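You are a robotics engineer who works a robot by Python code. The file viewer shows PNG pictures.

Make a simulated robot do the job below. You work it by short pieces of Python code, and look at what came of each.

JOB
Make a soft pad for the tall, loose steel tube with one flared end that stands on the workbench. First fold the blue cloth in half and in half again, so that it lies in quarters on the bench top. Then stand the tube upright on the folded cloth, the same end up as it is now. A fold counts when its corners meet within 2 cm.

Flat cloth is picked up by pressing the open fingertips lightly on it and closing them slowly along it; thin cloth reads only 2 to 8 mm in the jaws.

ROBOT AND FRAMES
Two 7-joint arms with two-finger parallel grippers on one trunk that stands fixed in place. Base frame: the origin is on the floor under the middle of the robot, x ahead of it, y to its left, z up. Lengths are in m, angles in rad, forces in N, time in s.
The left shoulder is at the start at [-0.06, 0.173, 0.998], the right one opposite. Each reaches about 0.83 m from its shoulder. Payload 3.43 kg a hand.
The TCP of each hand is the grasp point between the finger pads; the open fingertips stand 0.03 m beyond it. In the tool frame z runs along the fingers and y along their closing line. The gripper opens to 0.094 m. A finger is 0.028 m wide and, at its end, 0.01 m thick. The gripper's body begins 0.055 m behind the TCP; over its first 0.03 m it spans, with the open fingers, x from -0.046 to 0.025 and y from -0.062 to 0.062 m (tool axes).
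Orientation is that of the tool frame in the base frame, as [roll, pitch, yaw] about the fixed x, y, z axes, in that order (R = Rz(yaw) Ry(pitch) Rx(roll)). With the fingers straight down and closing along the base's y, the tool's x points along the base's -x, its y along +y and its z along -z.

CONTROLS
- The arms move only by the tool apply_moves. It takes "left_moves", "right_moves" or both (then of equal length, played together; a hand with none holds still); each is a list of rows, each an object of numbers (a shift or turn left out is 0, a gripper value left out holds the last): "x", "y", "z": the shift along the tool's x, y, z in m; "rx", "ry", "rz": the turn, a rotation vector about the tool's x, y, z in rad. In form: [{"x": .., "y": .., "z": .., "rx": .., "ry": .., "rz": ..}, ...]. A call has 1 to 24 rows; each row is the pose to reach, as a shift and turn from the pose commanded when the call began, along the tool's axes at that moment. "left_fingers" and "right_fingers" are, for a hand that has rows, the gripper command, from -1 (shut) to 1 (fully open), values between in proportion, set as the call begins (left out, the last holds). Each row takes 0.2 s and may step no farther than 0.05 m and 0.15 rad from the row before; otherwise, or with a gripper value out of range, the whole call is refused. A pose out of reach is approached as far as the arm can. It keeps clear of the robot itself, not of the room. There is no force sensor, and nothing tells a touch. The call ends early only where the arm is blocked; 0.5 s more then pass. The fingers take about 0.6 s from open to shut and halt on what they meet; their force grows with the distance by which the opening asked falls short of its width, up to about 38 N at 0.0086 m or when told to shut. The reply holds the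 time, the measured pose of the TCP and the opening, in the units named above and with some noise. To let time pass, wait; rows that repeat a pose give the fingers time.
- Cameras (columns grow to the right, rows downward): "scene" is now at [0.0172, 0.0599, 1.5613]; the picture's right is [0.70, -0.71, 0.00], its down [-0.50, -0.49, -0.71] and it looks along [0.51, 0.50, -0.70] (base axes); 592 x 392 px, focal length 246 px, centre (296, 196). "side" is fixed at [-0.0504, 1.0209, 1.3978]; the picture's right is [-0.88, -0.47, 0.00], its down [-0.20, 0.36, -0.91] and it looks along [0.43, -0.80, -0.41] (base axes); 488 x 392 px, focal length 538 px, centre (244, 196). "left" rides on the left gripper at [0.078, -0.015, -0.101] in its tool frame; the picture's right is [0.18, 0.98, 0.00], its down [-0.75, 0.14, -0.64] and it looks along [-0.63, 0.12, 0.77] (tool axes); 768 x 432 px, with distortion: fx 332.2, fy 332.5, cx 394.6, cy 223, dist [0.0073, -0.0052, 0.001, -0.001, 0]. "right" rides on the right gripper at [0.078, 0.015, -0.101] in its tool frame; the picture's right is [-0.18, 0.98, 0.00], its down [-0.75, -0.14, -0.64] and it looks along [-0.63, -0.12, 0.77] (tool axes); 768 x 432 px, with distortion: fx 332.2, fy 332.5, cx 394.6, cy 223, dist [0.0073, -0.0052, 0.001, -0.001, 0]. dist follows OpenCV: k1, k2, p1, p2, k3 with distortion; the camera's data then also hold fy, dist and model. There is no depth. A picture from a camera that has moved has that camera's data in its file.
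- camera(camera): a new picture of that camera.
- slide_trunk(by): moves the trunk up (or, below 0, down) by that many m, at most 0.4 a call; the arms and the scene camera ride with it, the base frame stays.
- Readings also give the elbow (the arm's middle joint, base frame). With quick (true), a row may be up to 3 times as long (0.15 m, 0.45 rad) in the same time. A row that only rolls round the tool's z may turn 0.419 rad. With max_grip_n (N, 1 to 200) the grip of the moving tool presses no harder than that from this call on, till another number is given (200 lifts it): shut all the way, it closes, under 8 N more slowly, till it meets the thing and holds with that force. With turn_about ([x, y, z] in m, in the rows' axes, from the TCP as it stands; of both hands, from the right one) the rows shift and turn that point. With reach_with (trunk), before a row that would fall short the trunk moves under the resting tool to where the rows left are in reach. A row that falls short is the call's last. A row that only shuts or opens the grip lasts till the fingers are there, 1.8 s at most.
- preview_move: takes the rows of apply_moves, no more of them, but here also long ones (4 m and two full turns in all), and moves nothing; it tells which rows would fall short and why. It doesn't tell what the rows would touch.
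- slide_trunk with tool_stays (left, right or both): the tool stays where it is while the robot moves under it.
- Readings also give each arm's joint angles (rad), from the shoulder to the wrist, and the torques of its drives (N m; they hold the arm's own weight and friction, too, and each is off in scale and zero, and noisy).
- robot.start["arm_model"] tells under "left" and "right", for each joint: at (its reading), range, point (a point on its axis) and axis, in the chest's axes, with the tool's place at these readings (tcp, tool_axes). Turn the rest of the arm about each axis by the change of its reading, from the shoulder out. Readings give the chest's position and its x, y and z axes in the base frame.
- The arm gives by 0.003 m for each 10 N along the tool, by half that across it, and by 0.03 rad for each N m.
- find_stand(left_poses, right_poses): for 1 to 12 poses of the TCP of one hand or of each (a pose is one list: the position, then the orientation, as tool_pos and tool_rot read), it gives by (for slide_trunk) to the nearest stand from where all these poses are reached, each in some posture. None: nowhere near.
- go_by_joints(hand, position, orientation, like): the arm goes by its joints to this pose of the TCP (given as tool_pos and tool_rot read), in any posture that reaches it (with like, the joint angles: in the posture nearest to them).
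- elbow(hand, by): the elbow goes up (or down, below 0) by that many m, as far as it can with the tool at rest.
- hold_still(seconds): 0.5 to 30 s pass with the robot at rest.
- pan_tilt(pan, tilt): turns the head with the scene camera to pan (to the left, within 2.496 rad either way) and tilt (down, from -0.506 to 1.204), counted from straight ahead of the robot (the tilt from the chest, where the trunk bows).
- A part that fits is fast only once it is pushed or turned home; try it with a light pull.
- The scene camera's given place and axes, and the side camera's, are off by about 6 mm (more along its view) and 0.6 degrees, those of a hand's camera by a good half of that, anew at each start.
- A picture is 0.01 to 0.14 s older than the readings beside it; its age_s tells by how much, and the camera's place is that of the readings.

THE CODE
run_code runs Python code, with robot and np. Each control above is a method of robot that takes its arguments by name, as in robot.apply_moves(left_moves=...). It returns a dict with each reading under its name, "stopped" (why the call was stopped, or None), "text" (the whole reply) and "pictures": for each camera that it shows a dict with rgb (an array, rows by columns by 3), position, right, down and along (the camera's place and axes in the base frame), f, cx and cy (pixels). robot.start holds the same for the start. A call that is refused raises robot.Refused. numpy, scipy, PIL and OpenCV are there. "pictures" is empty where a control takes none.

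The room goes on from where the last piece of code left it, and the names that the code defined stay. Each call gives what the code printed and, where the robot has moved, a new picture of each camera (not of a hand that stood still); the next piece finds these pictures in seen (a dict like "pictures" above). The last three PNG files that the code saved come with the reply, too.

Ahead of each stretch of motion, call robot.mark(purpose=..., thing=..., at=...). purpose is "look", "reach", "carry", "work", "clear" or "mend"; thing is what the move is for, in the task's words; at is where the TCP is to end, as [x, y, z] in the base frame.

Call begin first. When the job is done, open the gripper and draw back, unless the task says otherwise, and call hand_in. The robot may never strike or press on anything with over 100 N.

Request:
begin()

```text
The code runs in /workdir/runs/start0.
t: 0.0
left_tool_pos: [0.239, 0.2742, 1.2347]
left_tool_rot: [-3.141, -0.001, 3.141]
left_gripper_width: 0.0937
left_joint angles: [0.876, -0.257, 0.805, 1.26, -0.157, 1.878, -0.159]
left_joint torques: [-1.63, -6.18, 0.48, -6.15, -0.02, 0.03, 0.03]
left_elbow: [-0.028, 0.2249, 1.3165]
right_tool_pos: [0.2959, 0.0308, 1.1081]
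right_tool_rot: [3.141, -0.001, -3.14]
right_gripper_width: 0.0941
right_joint angles: [-0.773, 0.34, 0.042, 1.417, -0.361, 1.543, 0.827]
right_joint torques: [-4.09, -9.97, 2.27, -5.45, 0.03, 0.04, 0.0]
right_elbow: [0.0837, -0.1796, 1.2895]
trunk travel left (down, up): [-0.275, 0.06]
chest position: [-0.0884, -0.0001, 1.0024]
chest axes: [[0.9891, 0.0, -0.1472], [0.0, 1.0, 0.0], [0.1472, 0.0, 0.9891]]
head pan, tilt: [0.775, 0.78]
at 0 s; pictures: scene, right, left, side
```

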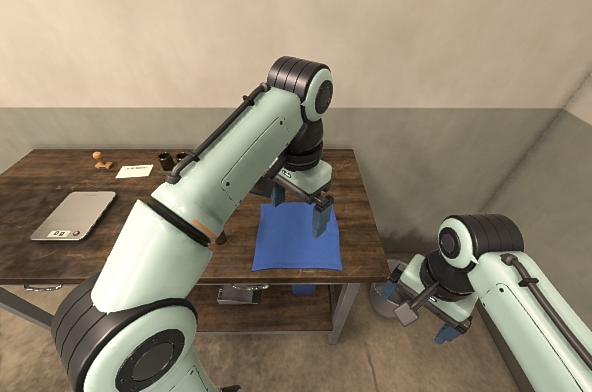

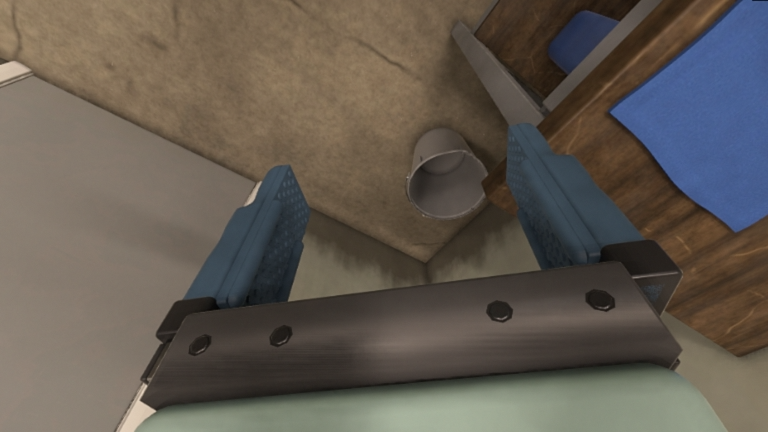

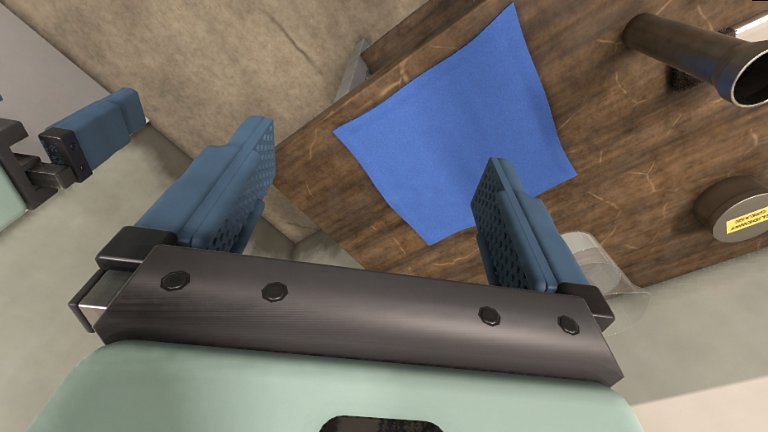

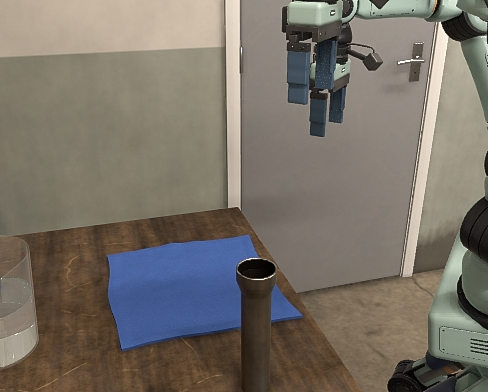

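```python
import numpy as np, cv2, json
from PIL import Image
S=robot.start
print(S.keys())
for k,v in S['pictures'].items():
    print(k,{a:b for a,b in v.items() if a!='rgb'})
print(S['arm_model'])
for k,v in S['pictures'].items():
    Image.fromarray(v['rgb']).save(f'start_{k}_raw.png')
for k in ['scene','side','left']:
    im=Image.fromarray(S['pictures'][k]['rgb']); im.resize((im.width*2,im.height*2),Image.LANCZOS).save(f'start_{k}.png')
import os; print(os.getcwd())
```

```text
dict_keys(['stopped', 'text', 't', 'left_tool_pos', 'left_tool_rot', 'left_gripper_width', 'left_joint angles', 'left_joint torques', 'left_elbow', 'right_tool_pos', 'right_tool_rot', 'right_gripper_width', 'right_joint angles', 'right_joint torques', 'right_elbow', 'trunk travel left (down, up)', 'chest position', 'chest axes', 'head pan, tilt', 'pictures', 'arm_model'])
scene {'position': array([0.0172, 0.0599, 1.5613]), 'right': array([ 0.6994, -0.7147,  0.    ]), 'down': array([-0.503 , -0.4922, -0.7104]), 'along': array([ 0.5077,  0.4969, -0.7038]), 'f': 246.0, 'cx': 296.0, 'cy': 196.0, 'age_s': 0.041}
right {'position': array([0.2175, 0.0457, 1.2082]), 'right': array([ 0.1837,  0.983 , -0.0013]), 'down': array([ 0.7537, -0.14  ,  0.6421]), 'along': array([ 0.631 , -0.119 , -0.7666]), 'f': 332.2, 'cx': 394.6, 'cy': 223.0, 'fy': 332.5, 'dist': array([ 0.0073, -0.0052,  0.001 , -0.001 ,  0.    ]), 'model': 'radial', 'age_s': 0.033}
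left {'position': array([0.1603, 0.2588, 1.335 ]), 'right': array([-1.829e-01,  9.832e-01, -1.000e-04]), 'down': array([0.7537, 0.1403, 0.642 ]), 'along': array([ 0.6312,  0.1174, -0.7666]), 'f': 332.2, 'cx': 394.6, 'cy': 223.0, 'fy': 332.5, 'dist': array([ 0.0073, -0.0052,  0.001 , -0.001 ,  0.    ]), 'model': 'radial', 'age_s': 0.039}
side {'position': array([-0.0504,  1.0209,  1.3978]), 'right': array([-0.8813, -0.4726,  0.    ]), 'down': array([-0.1951,  0.3639, -0.9108]), 'along': array([ 0.4304, -0.8027, -0.4129]), 'f': 538.5, 'cx': 244.0, 'cy': 196.0, 'age_s': 0.034}
{'left': {'at': [0.87668, -0.25621, 0.80547, 1.25995, -0.15778, 1.87867, -0.15882], 'range': [[-2.25147, 2.25147], [-1.46608, 2.05949], [-2.56563, 2.56563], [0.03491, 2.56563], [-2.86234, 2.86234], [-2.00713, 2.00713], [-3.00197, 3.00197]], 'point': [[0.03, 0.1192, -0.1485], [0.03, 0.1734, 0.0], [0.0143, 0.1878, 0.0944], [0.0126, 0.2253, 0.3197], [0.0809, 0.2435, 0.3928], [0.2602, 0.2741, 0.4814], [0.2705, 0.2741, 0.4121]], 'axis': [[0.0, 0.3429, 0.9394], [-0.7686, 0.6009, -0.2194], [0.1621, -0.1487, -0.9755], [-0.0862, 0.9827, -0.1642], [-0.8863, -0.1509, -0.4378], [-0.1567, 0.9874, -0.0232], [-0.1467, 0.0, 0.9892]], 'slides': [False, False, False, False, False, False, False], 'tcp': [0.2903, 0.2741, 0.2786], 'tool_axes': [[-0.9892, -0.0003, -0.1467], [-0.0003, 1.0, 0.0], [0.1467, 0.0, -0.9892]]}, 'right': {'at': [-0.77336, 0.34016, 0.04189, 1.41703, -0.36076, 1.54235, 0.82694], 'range': [[-2.25147, 2.25147], [-1.46608, 2.05949], [-2.56563, 2.56563], [0.03491, 2.56563], [-2.86234, 2.86234], [-2.00713, 2.00713], [-3.00197, 3.00197]], 'point': [[0.03, -0.1192, -0.1485], [0.03, -0.1734, 0.0], [0.0531, -0.1835, 0.0934], [0.1299, -0.1801, 0.3085], [0.1989, -0.1178, 0.3496], [0.3352, 0.031, 0.3641], [0.3455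, 0.031, 0.2948]], 'axis': [[0.0, 0.3429, -0.9394], [-0.6985, 0.6722, 0.2454], [0.2388, -0.1043, 0.9655], [-0.7261, 0.6409, 0.2488], [0.6737, 0.7355, 0.0715], [-0.7278, 0.6772, -0.1082], [0.1471, 0.0001, -0.9891]], 'slides': [False, False, False, False, False, False, False], 'tcp': [0.3654, 0.031, 0.1613], 'tool_axes': [[-0.9891, 0.0001, -0.1471], [0.0001, 1.0, 0.0001], [0.1471, 0.0001, -0.9891]]}}
/workdir/runs/start0
at 0 s; pictures: start_scene.png, start_side.png, start_left.png
```

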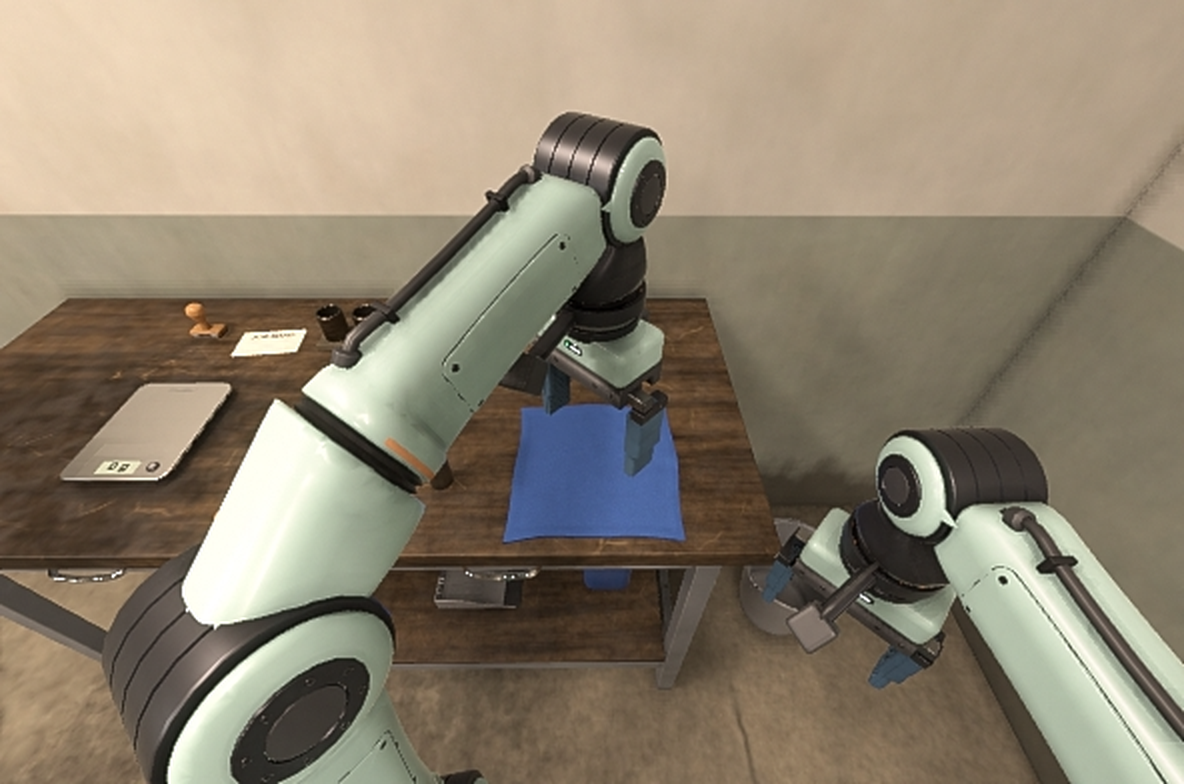

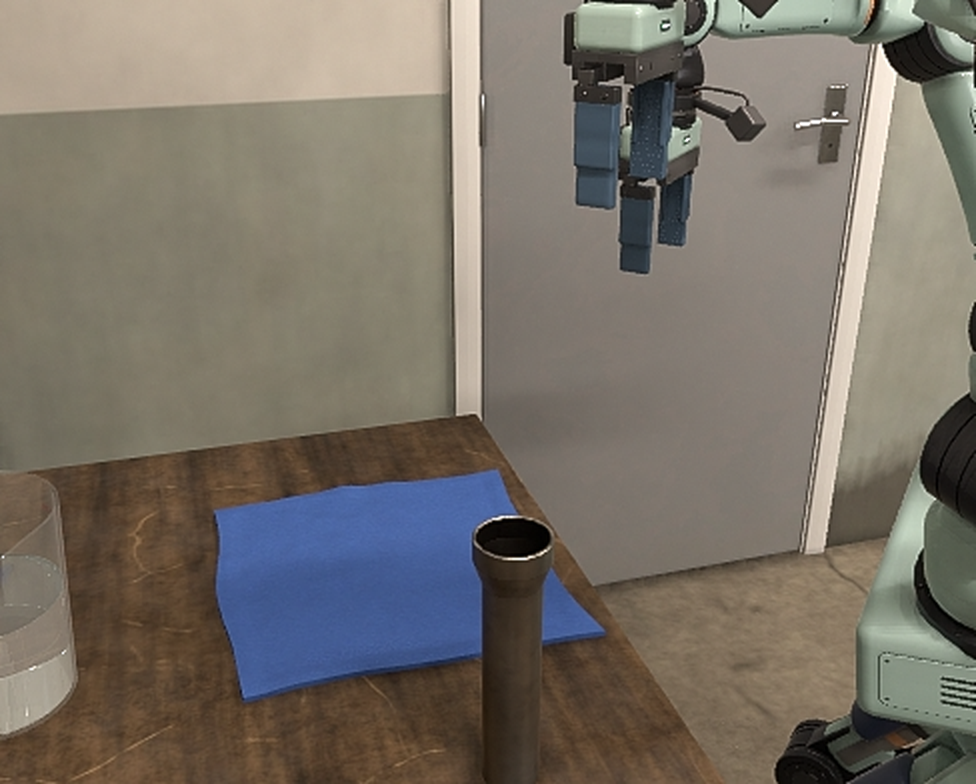

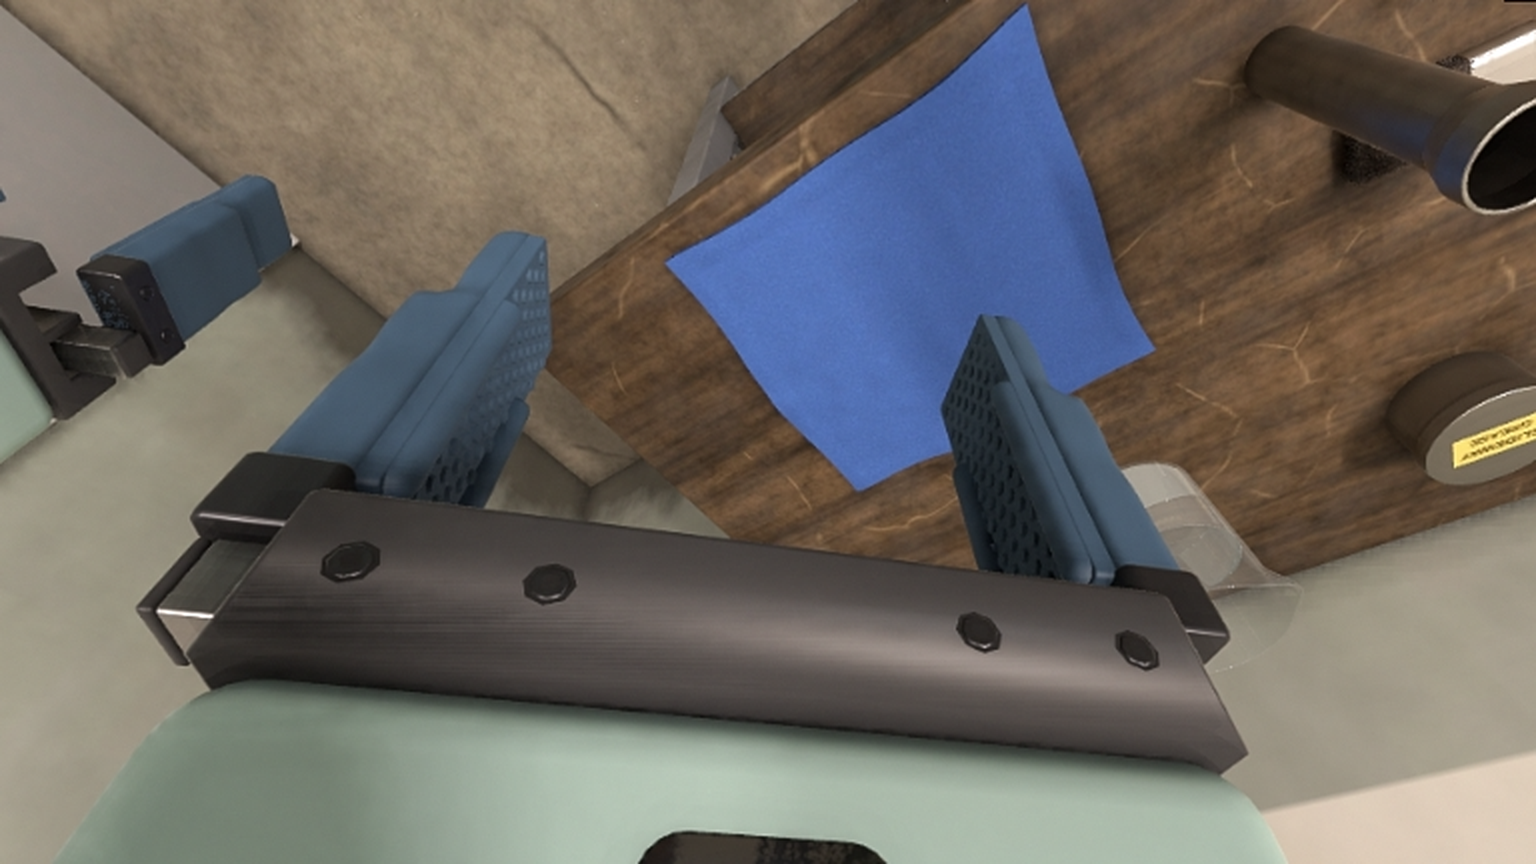

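```python
from scipy.spatial.transform import Rotation as Rot
from scipy.optimize import least_squares
def ray(c,u,v):
    if 'dist' in c:
        K=np.array([[c['f'],0,c['cx']],[0,c['fy'],c['cy']],[0,0,1]])
        p=cv2.undistortPoints(np.array([[[u,v]]],float),K,np.array(c['dist'],float))[0,0]
    else: p=[(u-c['cx'])/c['f'],(v-c['cy'])/c['f']]
    d=np.array(c['right'])*p[0]+np.array(c['down'])*p[1]+np.array(c['along'])
    return np.array(c['position']),d/np.linalg.norm(d)
def proj(c,P):
    P=np.atleast_2d(P)-np.array(c['position'])
    q=np.stack([P@c['right'],P@c['down'],P@c['along']],1)
    if 'dist' in c:
        K=np.array([[c['f'],0,c['cx']],[0,c['fy'],c['cy']],[0,0,1]])
        return cv2.projectPoints(q,np.zeros(3),np.zeros(3),K,np.array(c['dist'],float))[0][:,0].squeeze()
    return (q[:,:2]/q[:,2:]*c['f']+[c['cx'],c['cy']]).squeeze()
def onz(c,u,v,z):
    o,d=ray(c,u,v); return o+d*(z-o[2])/d[2]
def tri(obs):
    A=np.zeros((3,3));b=np.zeros(3);rs=[]
    for c,u,v in obs:
        o,d=ray(c,u,v);M=np.eye(3)-np.outer(d,d);A+=M;b+=M@o;rs.append((o,d))
    P=np.linalg.solve(A,b)
    return P,[float(np.linalg.norm(np.cross(P-o,d))) for o,d in rs]
np.set_printoptions(precision=4,suppress=True,linewidth=160)
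P0=S['pictures']
def crop(c,box,s,name,pts=None,grid=10):
    x0,y0,x1,y1=box
    im=np.array(Image.fromarray(c['rgb']).crop(box).resize(((x1-x0)*s,(y1-y0)*s),Image.BICUBIC))
    if grid:
        for x in range((x0//grid+1)*grid,x1,grid):
            X=int((x-x0+0.5)*s); cv2.line(im,(X,0),(X,6),(255,255,0),1); 
            if x%(2*grid)==0: cv2.putText(im,str(x),(X-12,18),0,0.4,(255,255,0),1)
        for y in range((y0//grid+1)*grid,y1,grid):
            Y=int((y-y0+0.5)*s); cv2.line(im,(0,Y),(6,Y),(255,255,0),1); 
            if y%(2*grid)==0: cv2.putText(im,str(y),(8,Y+4),0,0.4,(255,255,0),1)
    if pts is not None:
        for p in np.atleast_2d(pts):
            cv2.circle(im,(int((p[0]-x0+0.5)*s),int((p[1]-y0+0.5)*s)),3,(255,0,0),1)
    Image.fromarray(im).save(name)
obs={'A':[('scene',252,270.5),('left',513.3,1.5),('side',302.8,316.3)],
'B':[('scene',342.3,270.3),('left',333,131.3),('side',249.3,234.7),('right',609,112)],
'C':[('left',429.8,245.5),('side',107.2,255.3),('right',735,232)],
'D':[('scene',260.3,203.7),('left',577.3,174.8),('side',122.3,349.3)]}
for k,o in obs.items():
    print(k,tri([(P0[n],u,v) for n,u,v in o]))
print('tube top',tri([(P0['side'],256.3,268.5),(P0['left'],760,77)]))
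crop(P0['left'],(600,0,768,140),6,'a.png')
crop(P0['scene'],(130,130,400,300),5,'b.png')
crop(P0['side'],(80,200,340,392),5,'c.png')
```

```text
A (array([0.183 , 0.3982, 0.9018]), [0.002880581635935649, 0.003036828412071808, 0.000658288380045481])
B (array([0.3684, 0.2145, 0.9057]), [0.003338760926833594, 0.002729697902173941, 0.002101957287179316, 0.004063915992679611])
C (array([0.5573, 0.4008, 0.9036]), [0.004028330354169379, 0.00207301093529757, 0.002956882635950148])
D (array([0.3717, 0.5849, 0.9031]), [0.004686654402276718, 0.0047879104147365795, 0.00039069056246670723])
tube top (array([0.1855, 0.5498, 1.0677]), [0.0007522220064381456, 0.0007522220064381707])
at 0 s; pictures: a.png, b.png, c.png
```

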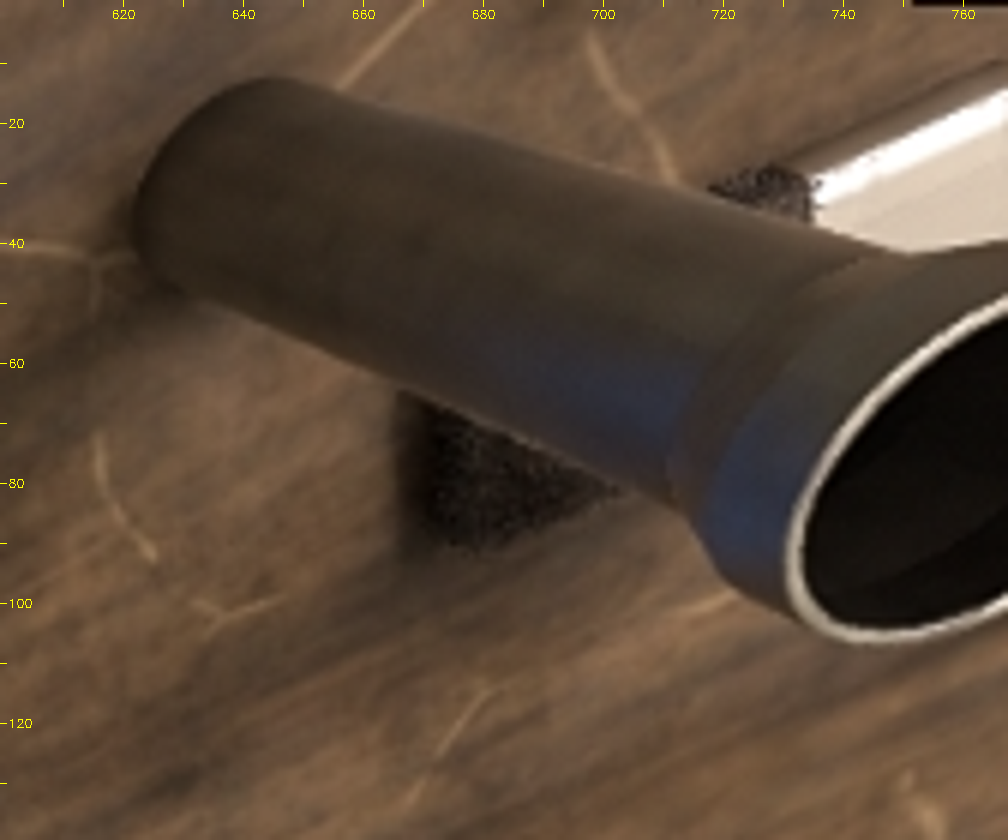

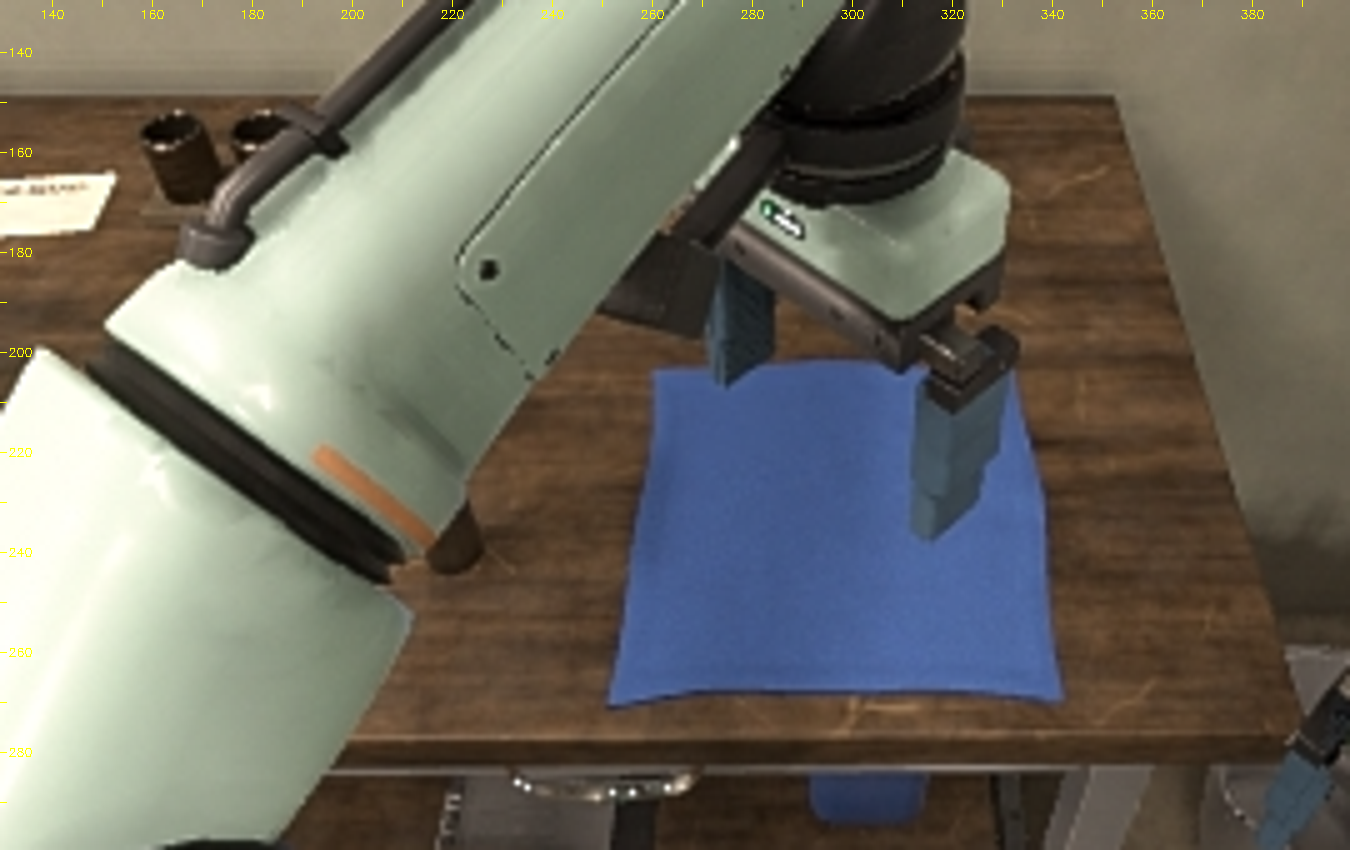

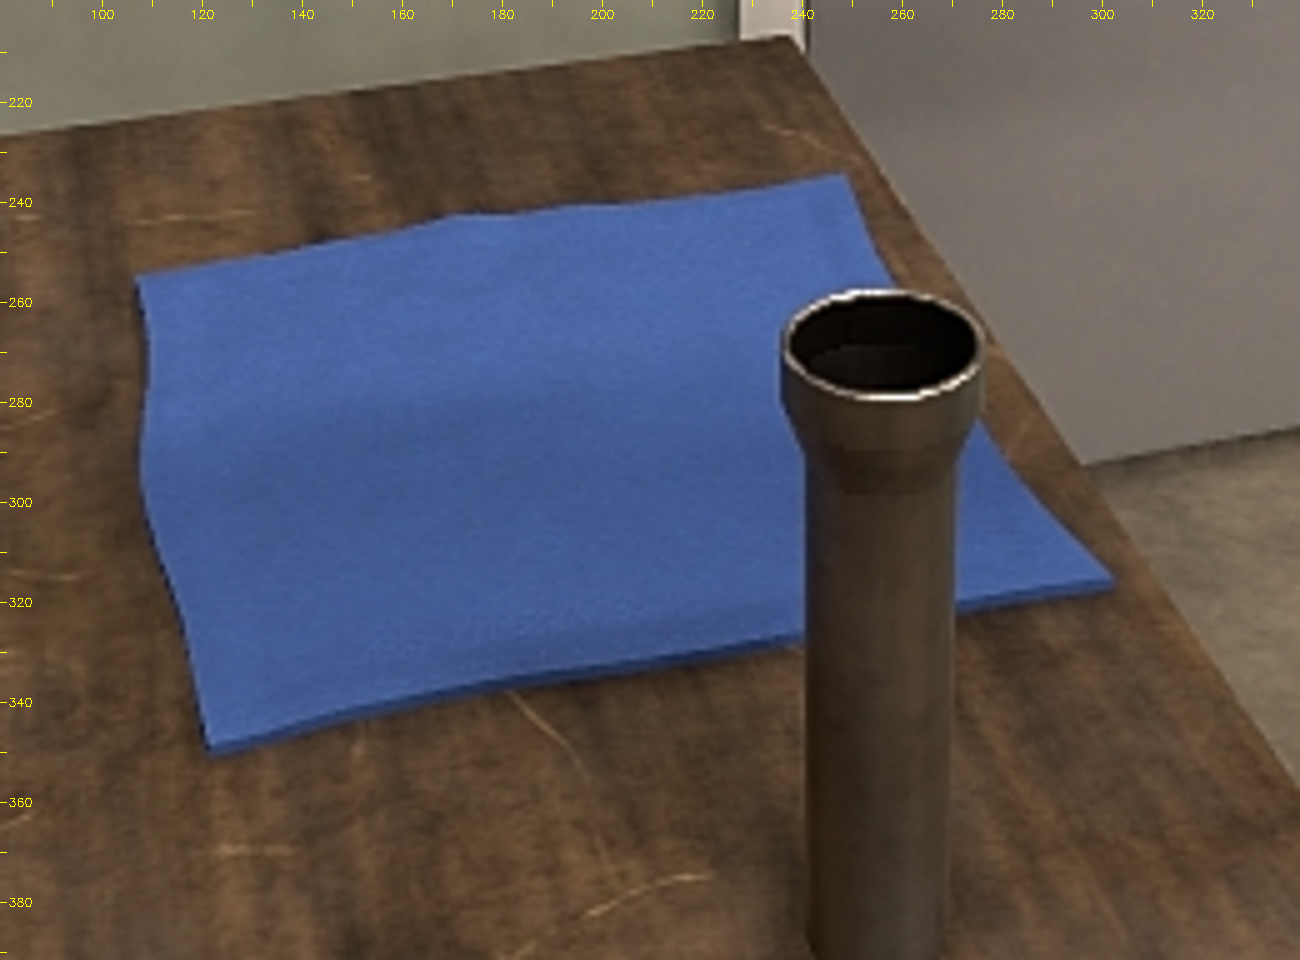

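```python
U=np.array([1,-1,0])/np.sqrt(2); V=np.array([1,1,0])/np.sqrt(2); Z=np.array([0,0,1.])
def uv(P): P=np.array(P); return np.array([P@U,P@V,P[2]])
def W(u,v,z): return u*U+v*V+z*Z
def topview(c,z=0.903,u0=-0.42,u1=0.28,v0=0.33,v1=0.98,s=1400):
    us=np.arange(u0,u1,1/s); vs=np.arange(v1,v0,-1/s)
    uu,vv=np.meshgrid(us,vs)
    P=uu.reshape(-1,1)*U+vv.reshape(-1,1)*V+z*Z
    Pc=P-np.array(c['position']); q=np.stack([Pc@c['right'],Pc@c['down'],Pc@c['along']],1)
    x=q[:,0]/q[:,2]; y=q[:,1]/q[:,2]
    if 'dist' in c:
        k1,k2,p1,p2,k3=c['dist']; r2=x*x+y*y; r2c=np.minimum(r2,3); d=1+k1*r2c+k2*r2c**2
        x,y=x*d+2*p1*x*y+p2*(r2+2*x*x),y*d+p1*(r2+2*y*y)+2*p2*x*y
    px=x*c['f']+c['cx']; py=y*c.get('fy',c['f'])+c['cy']; px[q[:,2]<0.01]=-10
    im=cv2.remap(c['rgb'],px.reshape(uu.shape).astype('f4'),py.reshape(uu.shape).astype('f4'),cv2.INTER_CUBIC)
    im=np.ascontiguousarray(im)
    for u in np.arange(np.ceil(u0*20)/20,u1,0.05):
        X=int((u-u0)*s); cv2.putText(im,'%.2f'%u,(X-16,12),0,0.4,(255,255,0),1)
        for v in np.arange(np.ceil(v0*20)/20,v1,0.05):
            Y=int((v1-v)*s); cv2.drawMarker(im,(X,Y),(255,255,0),cv2.MARKER_CROSS,6,1)
    for v in np.arange(np.ceil(v0*20)/20,v1,0.05):
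        Y=int((v1-v)*s); cv2.putText(im,'%.2f'%v,(2,Y+4),0,0.4,(255,255,0),1)
    return im
for k in ['left','side','scene']:
    Image.fromarray(topview(P0[k])).save(f'top_{k}.png')
def Rdown(yaw):  # fingers down; yaw = heading of the tool's -x (away from its camera) in the base
    return Rot.from_euler('z',yaw).as_matrix()@np.diag([-1.,1,-1])
def rpy(R): return Rot.from_matrix(R).as_euler('xyz')
def pose(p,R): return [float(x) for x in list(p)+list(rpy(R))]
cs={'A':(-0.14,0.425),'B':(0.097,0.425),'C':(0.097,0.665),'D':(-0.14,0.665)}
for h in ['left','right']:
    for k,(u,v) in cs.items():
        for yaw in [45]:
            r=robot.find_stand(**{h+'_poses':[pose(W(u,v,0.93),Rdown(np.radians(yaw)))]})
            print(h,k,yaw,r['text'] if isinstance(r,dict) else r)
```

```text
left A 45 by: 0.0
left B 45 by: 0.0
left C 45 by: None
left D 45 by: None
right A 45 by: None
right B 45 by: None
right C 45 by: None
right D 45 by: None
at 0 s; pictures: scene, side, top_left.png, top_side.png, top_scene.png
```

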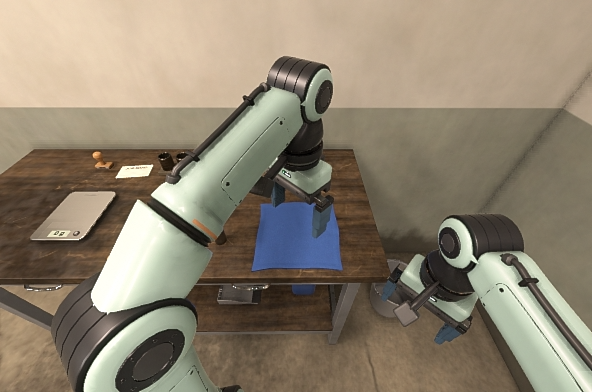

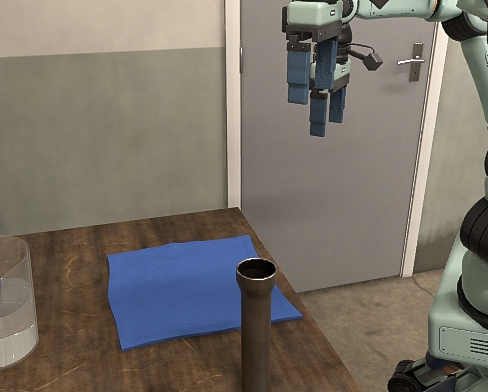

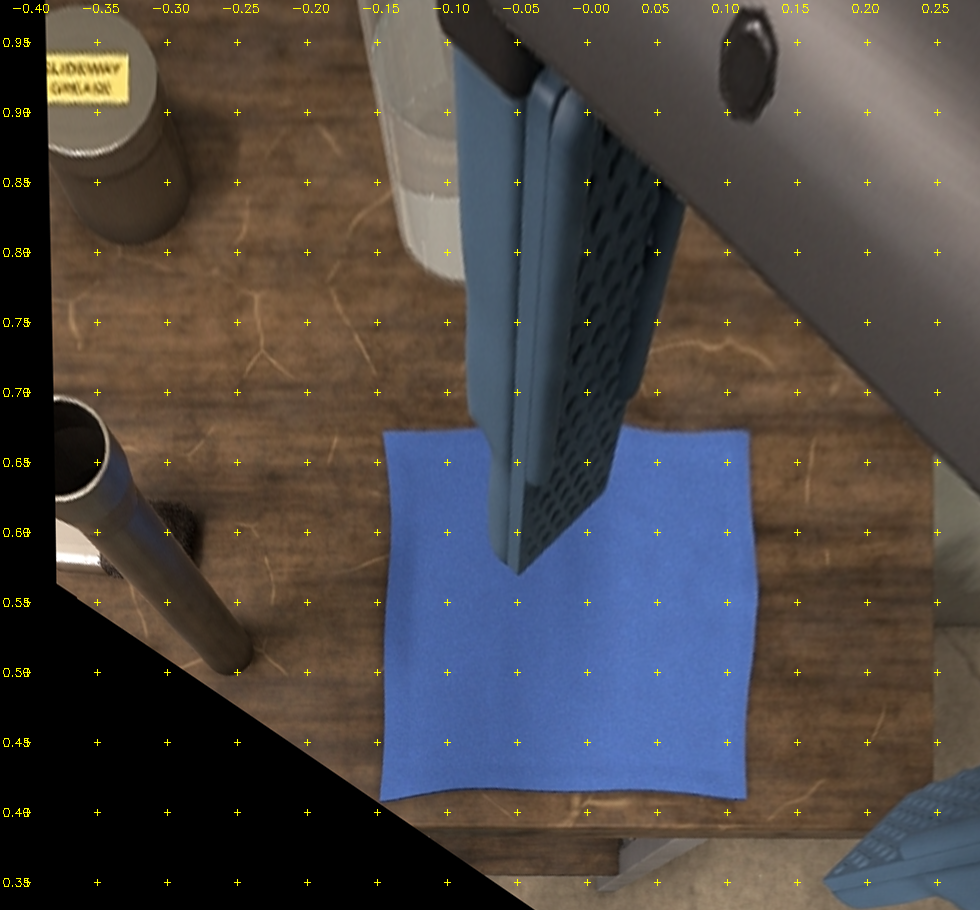

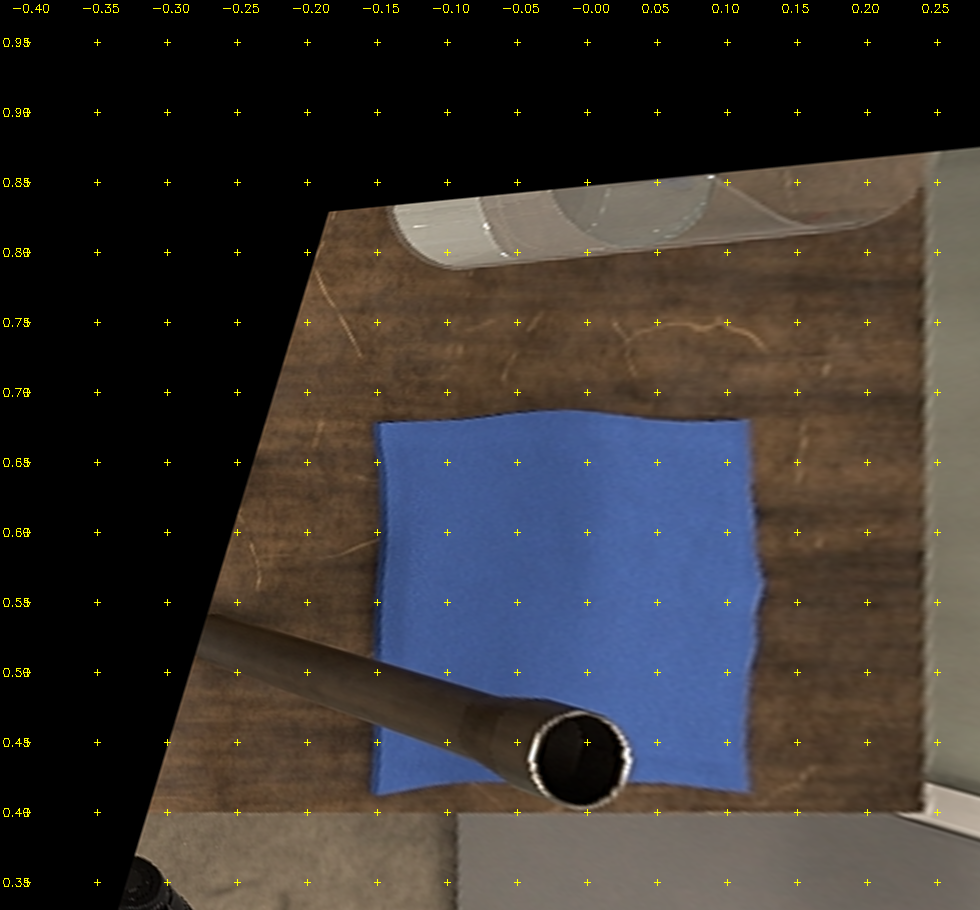

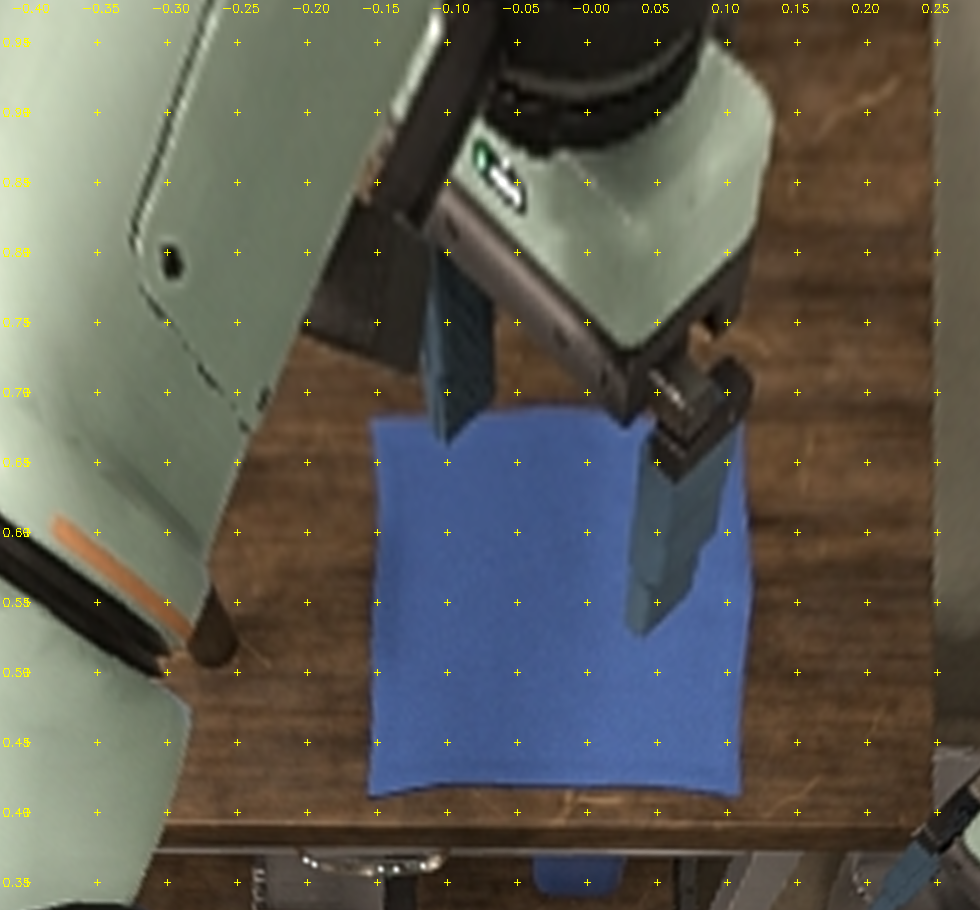

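```python
AM=S['arm_model']
def fk(h,q,chest_p=None,chest_ax=None,full=False):
    m=AM[h]; cp=np.array(S['chest position'] if chest_p is None else chest_p); ca=np.array(S['chest axes'] if chest_ax is None else chest_ax).T
    R=np.eye(3);t=np.zeros(3);pts=[]
    for i in range(7):
        a=np.array(m['axis'][i]);a/=np.linalg.norm(a);p=np.array(m['point'][i])
        pts.append(cp+ca@(R@p+t))
        Ri=Rot.from_rotvec(a*(q[i]-m['at'][i])).as_matrix()
        t=R@(p-Ri@p)+t; R=R@Ri
    P=cp+ca@(R@np.array(m['tcp'])+t); RR=ca@R@np.array(m['tool_axes']).T
    return (P,RR,np.array(pts)) if full else (P,RR)
for h in ['left','right']:
    P,RR,pts=fk(h,S[h+'_joint angles'],full=True); print(P,S[h+'_tool_pos']);print(RR);print(pts)
def Rlean(yaw,tilt,tdir):
    # fingers lean by tilt so that the tips point toward heading tdir
    ax=np.array([np.sin(tdir),-np.cos(tdir),0])
    return Rot.from_rotvec(ax*tilt).as_matrix()@Rdown(yaw)
print(Rlean(0,0.5,0)[:,2])
sh={'left':np.array([-0.06,0.173]),'right':np.array([-0.06,-0.173])}
cs={'A':(-0.14,0.425),'AB':(-0.02,0.425),'B':(0.097,0.425),'BC':(0.10,0.545),'C':(0.097,0.665),'CD':(-0.02,0.665),'D':(-0.14,0.665),'AD':(-0.14,0.545),'M':(-0.02,0.545)}
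for h in ['left','right']:
    for k,(u,v) in cs.items():
        out=[]
        p=W(u,v,0.903); d=p[:2]-sh[h]; td=np.arctan2(d[1],d[0])
        for tilt in [0,10,20,30,45,60]:
            R=Rlean(td,np.radians(tilt),td)
            r=robot.find_stand(**{h+'_poses':[pose(p-0.03*R[:,2],R)]})
            out.append((tilt,r.get('by')))
        print(h,k,'%.3f'%np.linalg.norm(d),out)
```

```text
[0.2398 0.2737 1.2355] [0.239, 0.2742, 1.2347]
[[-1.      0.0002  0.0009]
 [ 0.0002  1.     -0.0001]
 [-0.0009 -0.0001 -1.    ]]
[[-0.0806  0.1191  0.8511]
 [-0.0587  0.1733  0.998 ]
 [-0.0604  0.1877  1.0937]
 [-0.0291  0.225   1.3168]
 [ 0.0492  0.2432  1.3791]
 [ 0.2396  0.2737  1.4405]
 [ 0.2396  0.2737  1.3704]]
[0.2968 0.0307 1.1082] [0.2959, 0.0308, 1.1081]
[[-1.      0.0005 -0.0003]
 [ 0.0005  1.     -0.0004]
 [ 0.0003 -0.0004 -1.    ]]
[[-0.0806 -0.1193  0.8511]
 [-0.0587 -0.1735  0.998 ]
 [-0.0221 -0.1836  1.087 ]
 [ 0.0855 -0.1803  1.2884]
 [ 0.1598 -0.118   1.3189]
 [ 0.2968  0.0308  1.3132]
 [ 0.2968  0.0307  1.2432]]
[ 0.4794  0.     -0.8776]
left A 0.346 [(0, 0.0), (10, 0.0), (20, 0.0), (30, 0.0), (45, -0.1), (60, -0.2)]
left AB 0.374 [(0, 0.0), (10, 0.0), (20, 0.0), (30, 0.0), (45, -0.1), (60, -0.2)]
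left B 0.433 [(0, 0.0), (10, 0.0), (20, 0.0), (30, 0.0), (45, 0.0), (60, -0.1)]
left BC 0.535 [(0, 0.0), (10, 0.0), (20, 0.0), (30, 0.0), (45, 0.0), (60, 0.0)]
left C 0.641 [(0, None), (10, None), (20, 0.0), (30, 0.0), (45, 0.0), (60, 0.0)]
left CD 0.603 [(0, None), (10, 0.0), (20, 0.0), (30, 0.0), (45, 0.0), (60, 0.0)]
left D 0.586 [(0, None), (10, 0.0), (20, 0.0), (30, 0.0), (45, 0.0), (60, 0.0)]
left AD 0.466 [(0, 0.0), (10, 0.0), (20, 0.0), (30, 0.0), (45, 0.0), (60, 0.0)]
left M 0.487 [(0, 0.0), (10, 0.0), (20, 0.0), (30, 0.0), (45, 0.0), (60, 0.0)]
right A 0.629 [(0, None), (10, None), (20, 0.0), (30, 0.0), (45, 0.0), (60, 0.0)]
right AB 0.598 [(0, None), (10, 0.0), (20, 0.0), (30, 0.0), (45, 0.0), (60, 0.0)]
right B 0.590 [(0, None), (10, 0.0), (20, 0.0), (30, 0.0), (45, 0.0), (60, 0.0)]
right BC 0.710 [(0, None), (10, None), (20, None), (30, None), (45, 0.0), (60, 0.0)]
right C 0.830 [(0, None), (10, None), (20, None), (30, None), (45, None), (60, None)]
right CD 0.836 [(0, None), (10, None), (20, None), (30, None), (45, None), (60, None)]
right D 0.858 [(0, None), (10, None), (20, None), (30, None), (45, None), (60, None)]
right AD 0.743 [(0, None), (10, None), (20, None), (30, None), (45, 0.0), (60, 0.0)]
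right M 0.717 [(0, None), (10, None), (20, None), (30, None), (45, 0.0), (60, 0.0)]
at 0 s; pictures: scene, side
```

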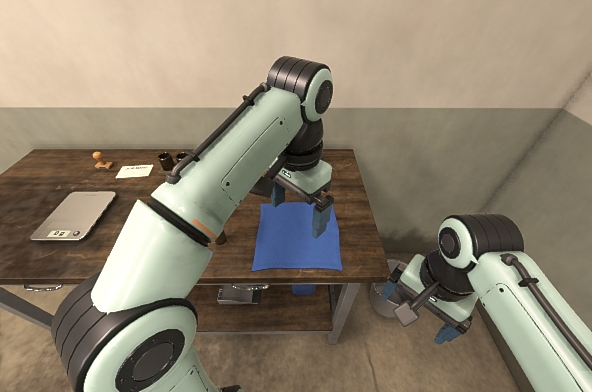

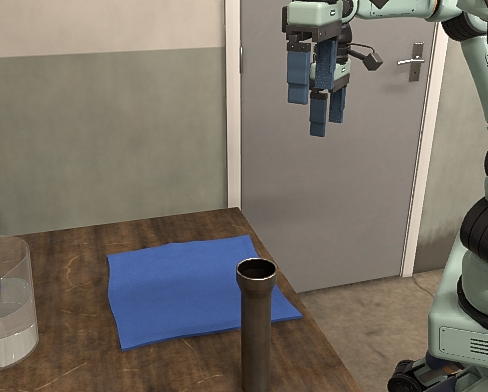

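```python
from scipy.spatial.transform import Slerp
CMD={h:(np.array(S[h+'_tool_pos'],float),Rdown(0)) for h in ['left','right']}
LOG=[]; PICS=[P0]
def rows_for(h,poses,base=None):
    p0,R0=CMD[h] if base is None else base; out=[]
    for p,R in poses:
        d=R0.T@(np.array(p)-p0); r=Rot.from_matrix(R0.T@R).as_rotvec()
        out.append(dict(x=float(d[0]),y=float(d[1]),z=float(d[2]),rx=float(r[0]),ry=float(r[1]),rz=float(r[2])))
    return out
def ease(s,a=0.25):
    s=np.clip(np.asarray(s,float),0,1); vm=1/(1-a)
    return np.where(s<a,vm*s*s/(2*a),np.where(s>1-a,1-vm*(1-s)**2/(2*a),vm*(s-a/2)))
def bez(pts,s):
    pts=[np.array(p,float) for p in pts]
    while len(pts)>1: pts=[a+(b-a)*s for a,b in zip(pts[:-1],pts[1:])]
    return pts[0]
def path(h,pts,R1,n,base=None,rs=(0,1),ts=(0,1),a=0.25):
    p0,R0=CMD[h] if base is None else base
    sl=Slerp([0,1],Rot.from_matrix([R0,R1])); out=[]
    for i in range(1,n+1):
        t=i/n
        s=float(ease((t-ts[0])/(ts[1]-ts[0]),a)); r=float(ease((t-rs[0])/(rs[1]-rs[0]),a))
        out.append((bez([p0]+list(pts),s),sl(min(max(r,0),1)).as_matrix()))
    return out
def steps(h,poses,base=None):
    ps=[CMD[h] if base is None else base]+list(poses)
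    return (max(np.linalg.norm(a[0]-b[0]) for a,b in zip(ps[:-1],ps[1:])),max(Rot.from_matrix(a[1].T@b[1]).magnitude() for a,b in zip(ps[:-1],ps[1:])))
def fing(w): return float(np.clip(w/0.094*2-1,-1,1))
def show(r,hs=('left','right')):
    print('t',r['t'],'stopped',r['stopped'])
    for h in hs:
        p=np.array(r[h+'_tool_pos']); R=Rot.from_euler('xyz',r[h+'_tool_rot']).as_matrix()
        print(h,'uv',uv(p),'err mm',np.round(uv(p-CMD[h][0])*1000,1),'rot err',np.round(uv(Rot.from_matrix(R@CMD[h][1].T).as_rotvec()),3),'w',r[h+'_gripper_width'],'elbow',uv(r[h+'_elbow']))
        print('   q',r[h+'_joint angles'],'tau',r[h+'_joint torques'])
def go(left=None,right=None,lw=None,rw=None,quiet=False,**kw):
    a={}
    if left is not None: a['left_moves']=rows_for('left',left)
    if right is not None: a['right_moves']=rows_for('right',right)
    if lw is not None: a['left_fingers']=fing(lw)
    if rw is not None: a['right_fingers']=fing(rw)
    r=robot.apply_moves(**a,**kw)
    if left is not None: CMD['left']=left[-1]
    if right is not None: CMD['right']=right[-1]
    LOG.append(r)
    if not quiet: show(r,[h for h,x in (('left',left),('right',right)) if x is not None])
    if r['stopped']: print(r['text'])
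    return r
def prev(left=None,right=None):
    a={}
    if left is not None: a['left_moves']=rows_for('left',left)
    if right is not None: a['right_moves']=rows_for('right',right)
    r=robot.preview_move(**a); print(r['text']); return r
q45=np.radians(45)
R1=Rlean(q45,np.radians(27),q45)
uc=-0.017
hL=W(uc,0.643,0.975); hR=W(uc,0.433,0.975)
pl=path('left',[W(uc,0.62,1.13),hL],R1,14,ts=(0,0.95))
pr=path('right',[W(0.06,0.38,1.06),hR],R1,14,ts=(0.1,1))
print(steps('left',pl),steps('right',pr))
r=prev(pl,pr); print(r.keys())
# the whole fold
ex=[(0,-0.04),(0,0.04),(0,0.10),(0.05,0.09),(0.10,0.03),(0.14,-0.03)]
r=prev(pl+[(hL+W(a,0,b),R1) for a,b in ex],pr+[(hR+W(a,0,b),R1) for a,b in ex])
```

```text
(np.float64(0.04782609124888472), 0.08662693896515362) (np.float64(0.037635721667485286), 0.08662693896515362)
every row is in reach
dict_keys(['stopped', 'text', 'every row is in reach', 'pictures'])
every row is in reach
at 0 s; pictures: scene, side
```

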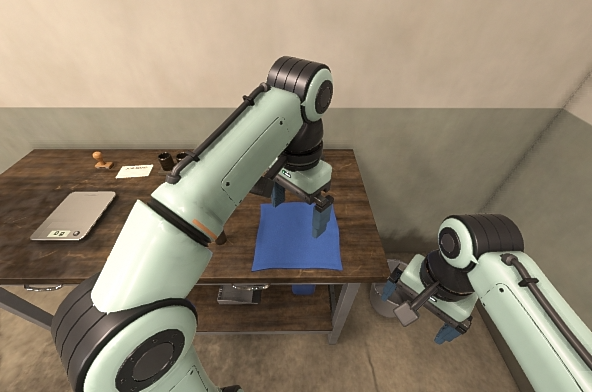

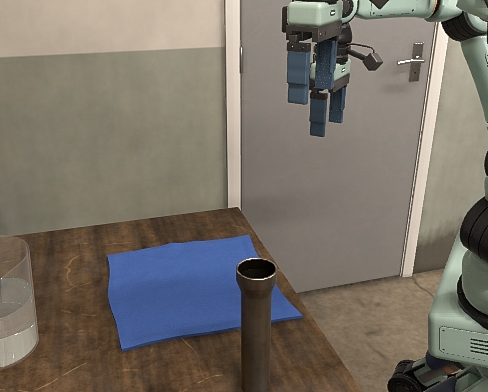

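```python
robot.mark(purpose='reach',thing='blue cloth',at=[float(x) for x in W(uc,0.643,0.934)])
r=go(pl,pr,lw=0.06,rw=0.06)
```

```text
t 3.2 stopped None
left uv [-0.0163  0.642   0.975 ] err mm [ 0.7 -1.   0. ] rot err [-0.002  0.001  0.001] w 0.06 elbow [-0.1879  0.3123  1.2244]
   q [0.803, 0.363, 0.665, 1.414, -0.935, 0.918, 0.873] tau [-3.11, -14.77, 3.21, -6.08, -0.27, -0.38, 0.07]
right uv [-0.0175  0.4349  0.9761] err mm [-0.5  1.9  1.1] rot err [0.004 0.003 0.003] w 0.0598 elbow [0.1034 0.0703 1.2193]
   q [-0.979, 0.88, 0.145, 1.288, -0.7, 0.843, 0.604] tau [-5.03, -16.21, 2.59, -5.53, -0.28, -0.47, 0.01]
at 3 s; pictures: scene, right, left, side
```

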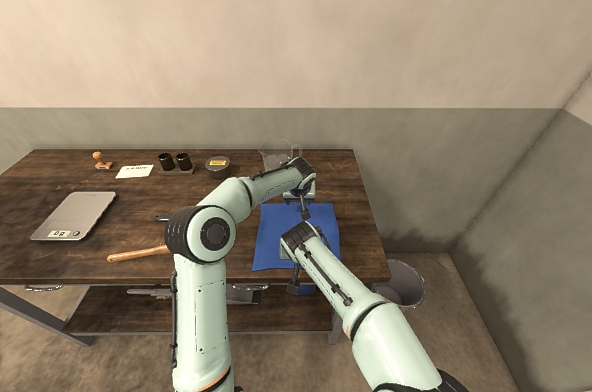

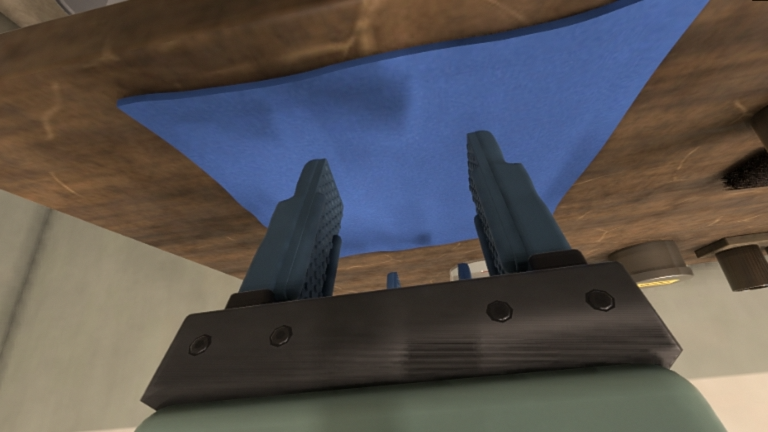

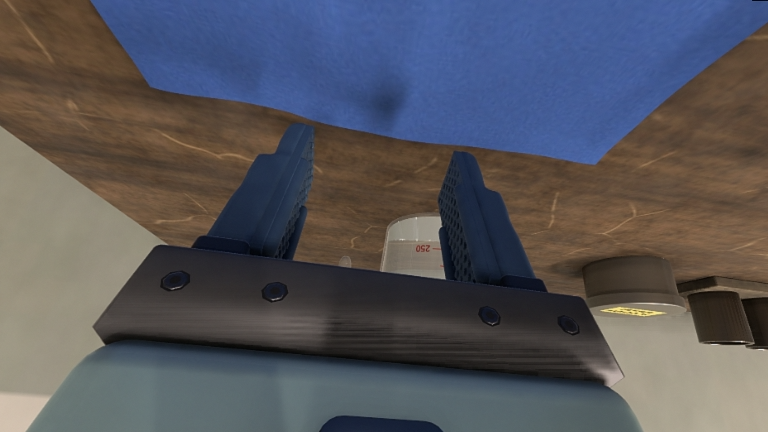

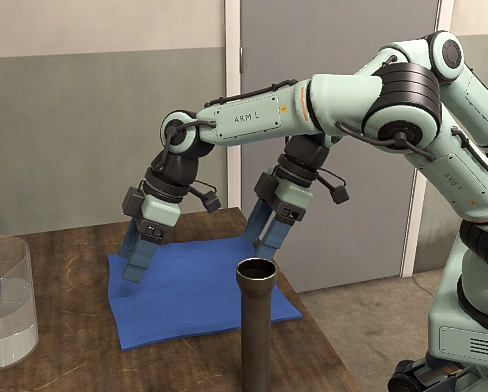

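```python
P1=dict(seen); PICS.append(P1)
for k in ['left','right']:
    Image.fromarray(topview(P1[k],u0=-0.25,u1=0.25,v0=0.37,v1=0.80,s=2000)).save(f'top_{k}.png')
def multi(items,name,s=10,h=16):
    tiles=[]
    for c,u,v in items:
        x0,y0=int(round(u))-h,int(round(v))-h
        im=np.array(Image.fromarray(c['rgb']).crop((x0,y0,x0+2*h,y0+2*h)).resize((2*h*s,2*h*s),Image.BICUBIC))
        cv2.drawMarker(im,(int((u-x0+0.5)*s),int((v-y0+0.5)*s)),(255,0,0),cv2.MARKER_CROSS,10,1)
        cv2.putText(im,'%.1f %.1f'%(u,v),(4,14),0,0.5,(255,255,0),1)
        tiles.append(im)
    while len(tiles)%4: tiles.append(np.zeros_like(tiles[0]))
    Image.fromarray(np.vstack([np.hstack(tiles[i:i+4]) for i in range(0,len(tiles),4)])).save(name)
multi([(P0['left'],513.3,1.5),(P0['left'],333,131.3),(P0['left'],429.8,245.5),(P0['left'],577.3,174.8),
(P0['right'],609,112),(P0['right'],735,232),(P1['right'],117,104),(P1['left'],150,87),(P1['left'],596,164),
(P0['side'],302.8,316.3),(P0['side'],249.3,234.7),(P0['side'],107.2,255.3),(P0['side'],122.3,349.3),(P1['scene'],252,270.5),(P1['scene'],260.3,203.7),(P1['scene'],332.5,203.7)],'a.png')
print(uv(tri([(P0['left'],429.8,245.5),(P1['left'],150,87)])[0]),uv(tri([(P0['left'],577.3,174.8),(P1['left'],596,164)])[0]),uv(tri([(P0['right'],609,112),(P1['right'],117,104)])[0]))
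```

```text
[0.1072 0.6675 0.9138] [-0.1463  0.6786  0.9015] [0.1073 0.4183 0.9057]
at 3 s; pictures: top_left.png, top_right.png, a.png
```

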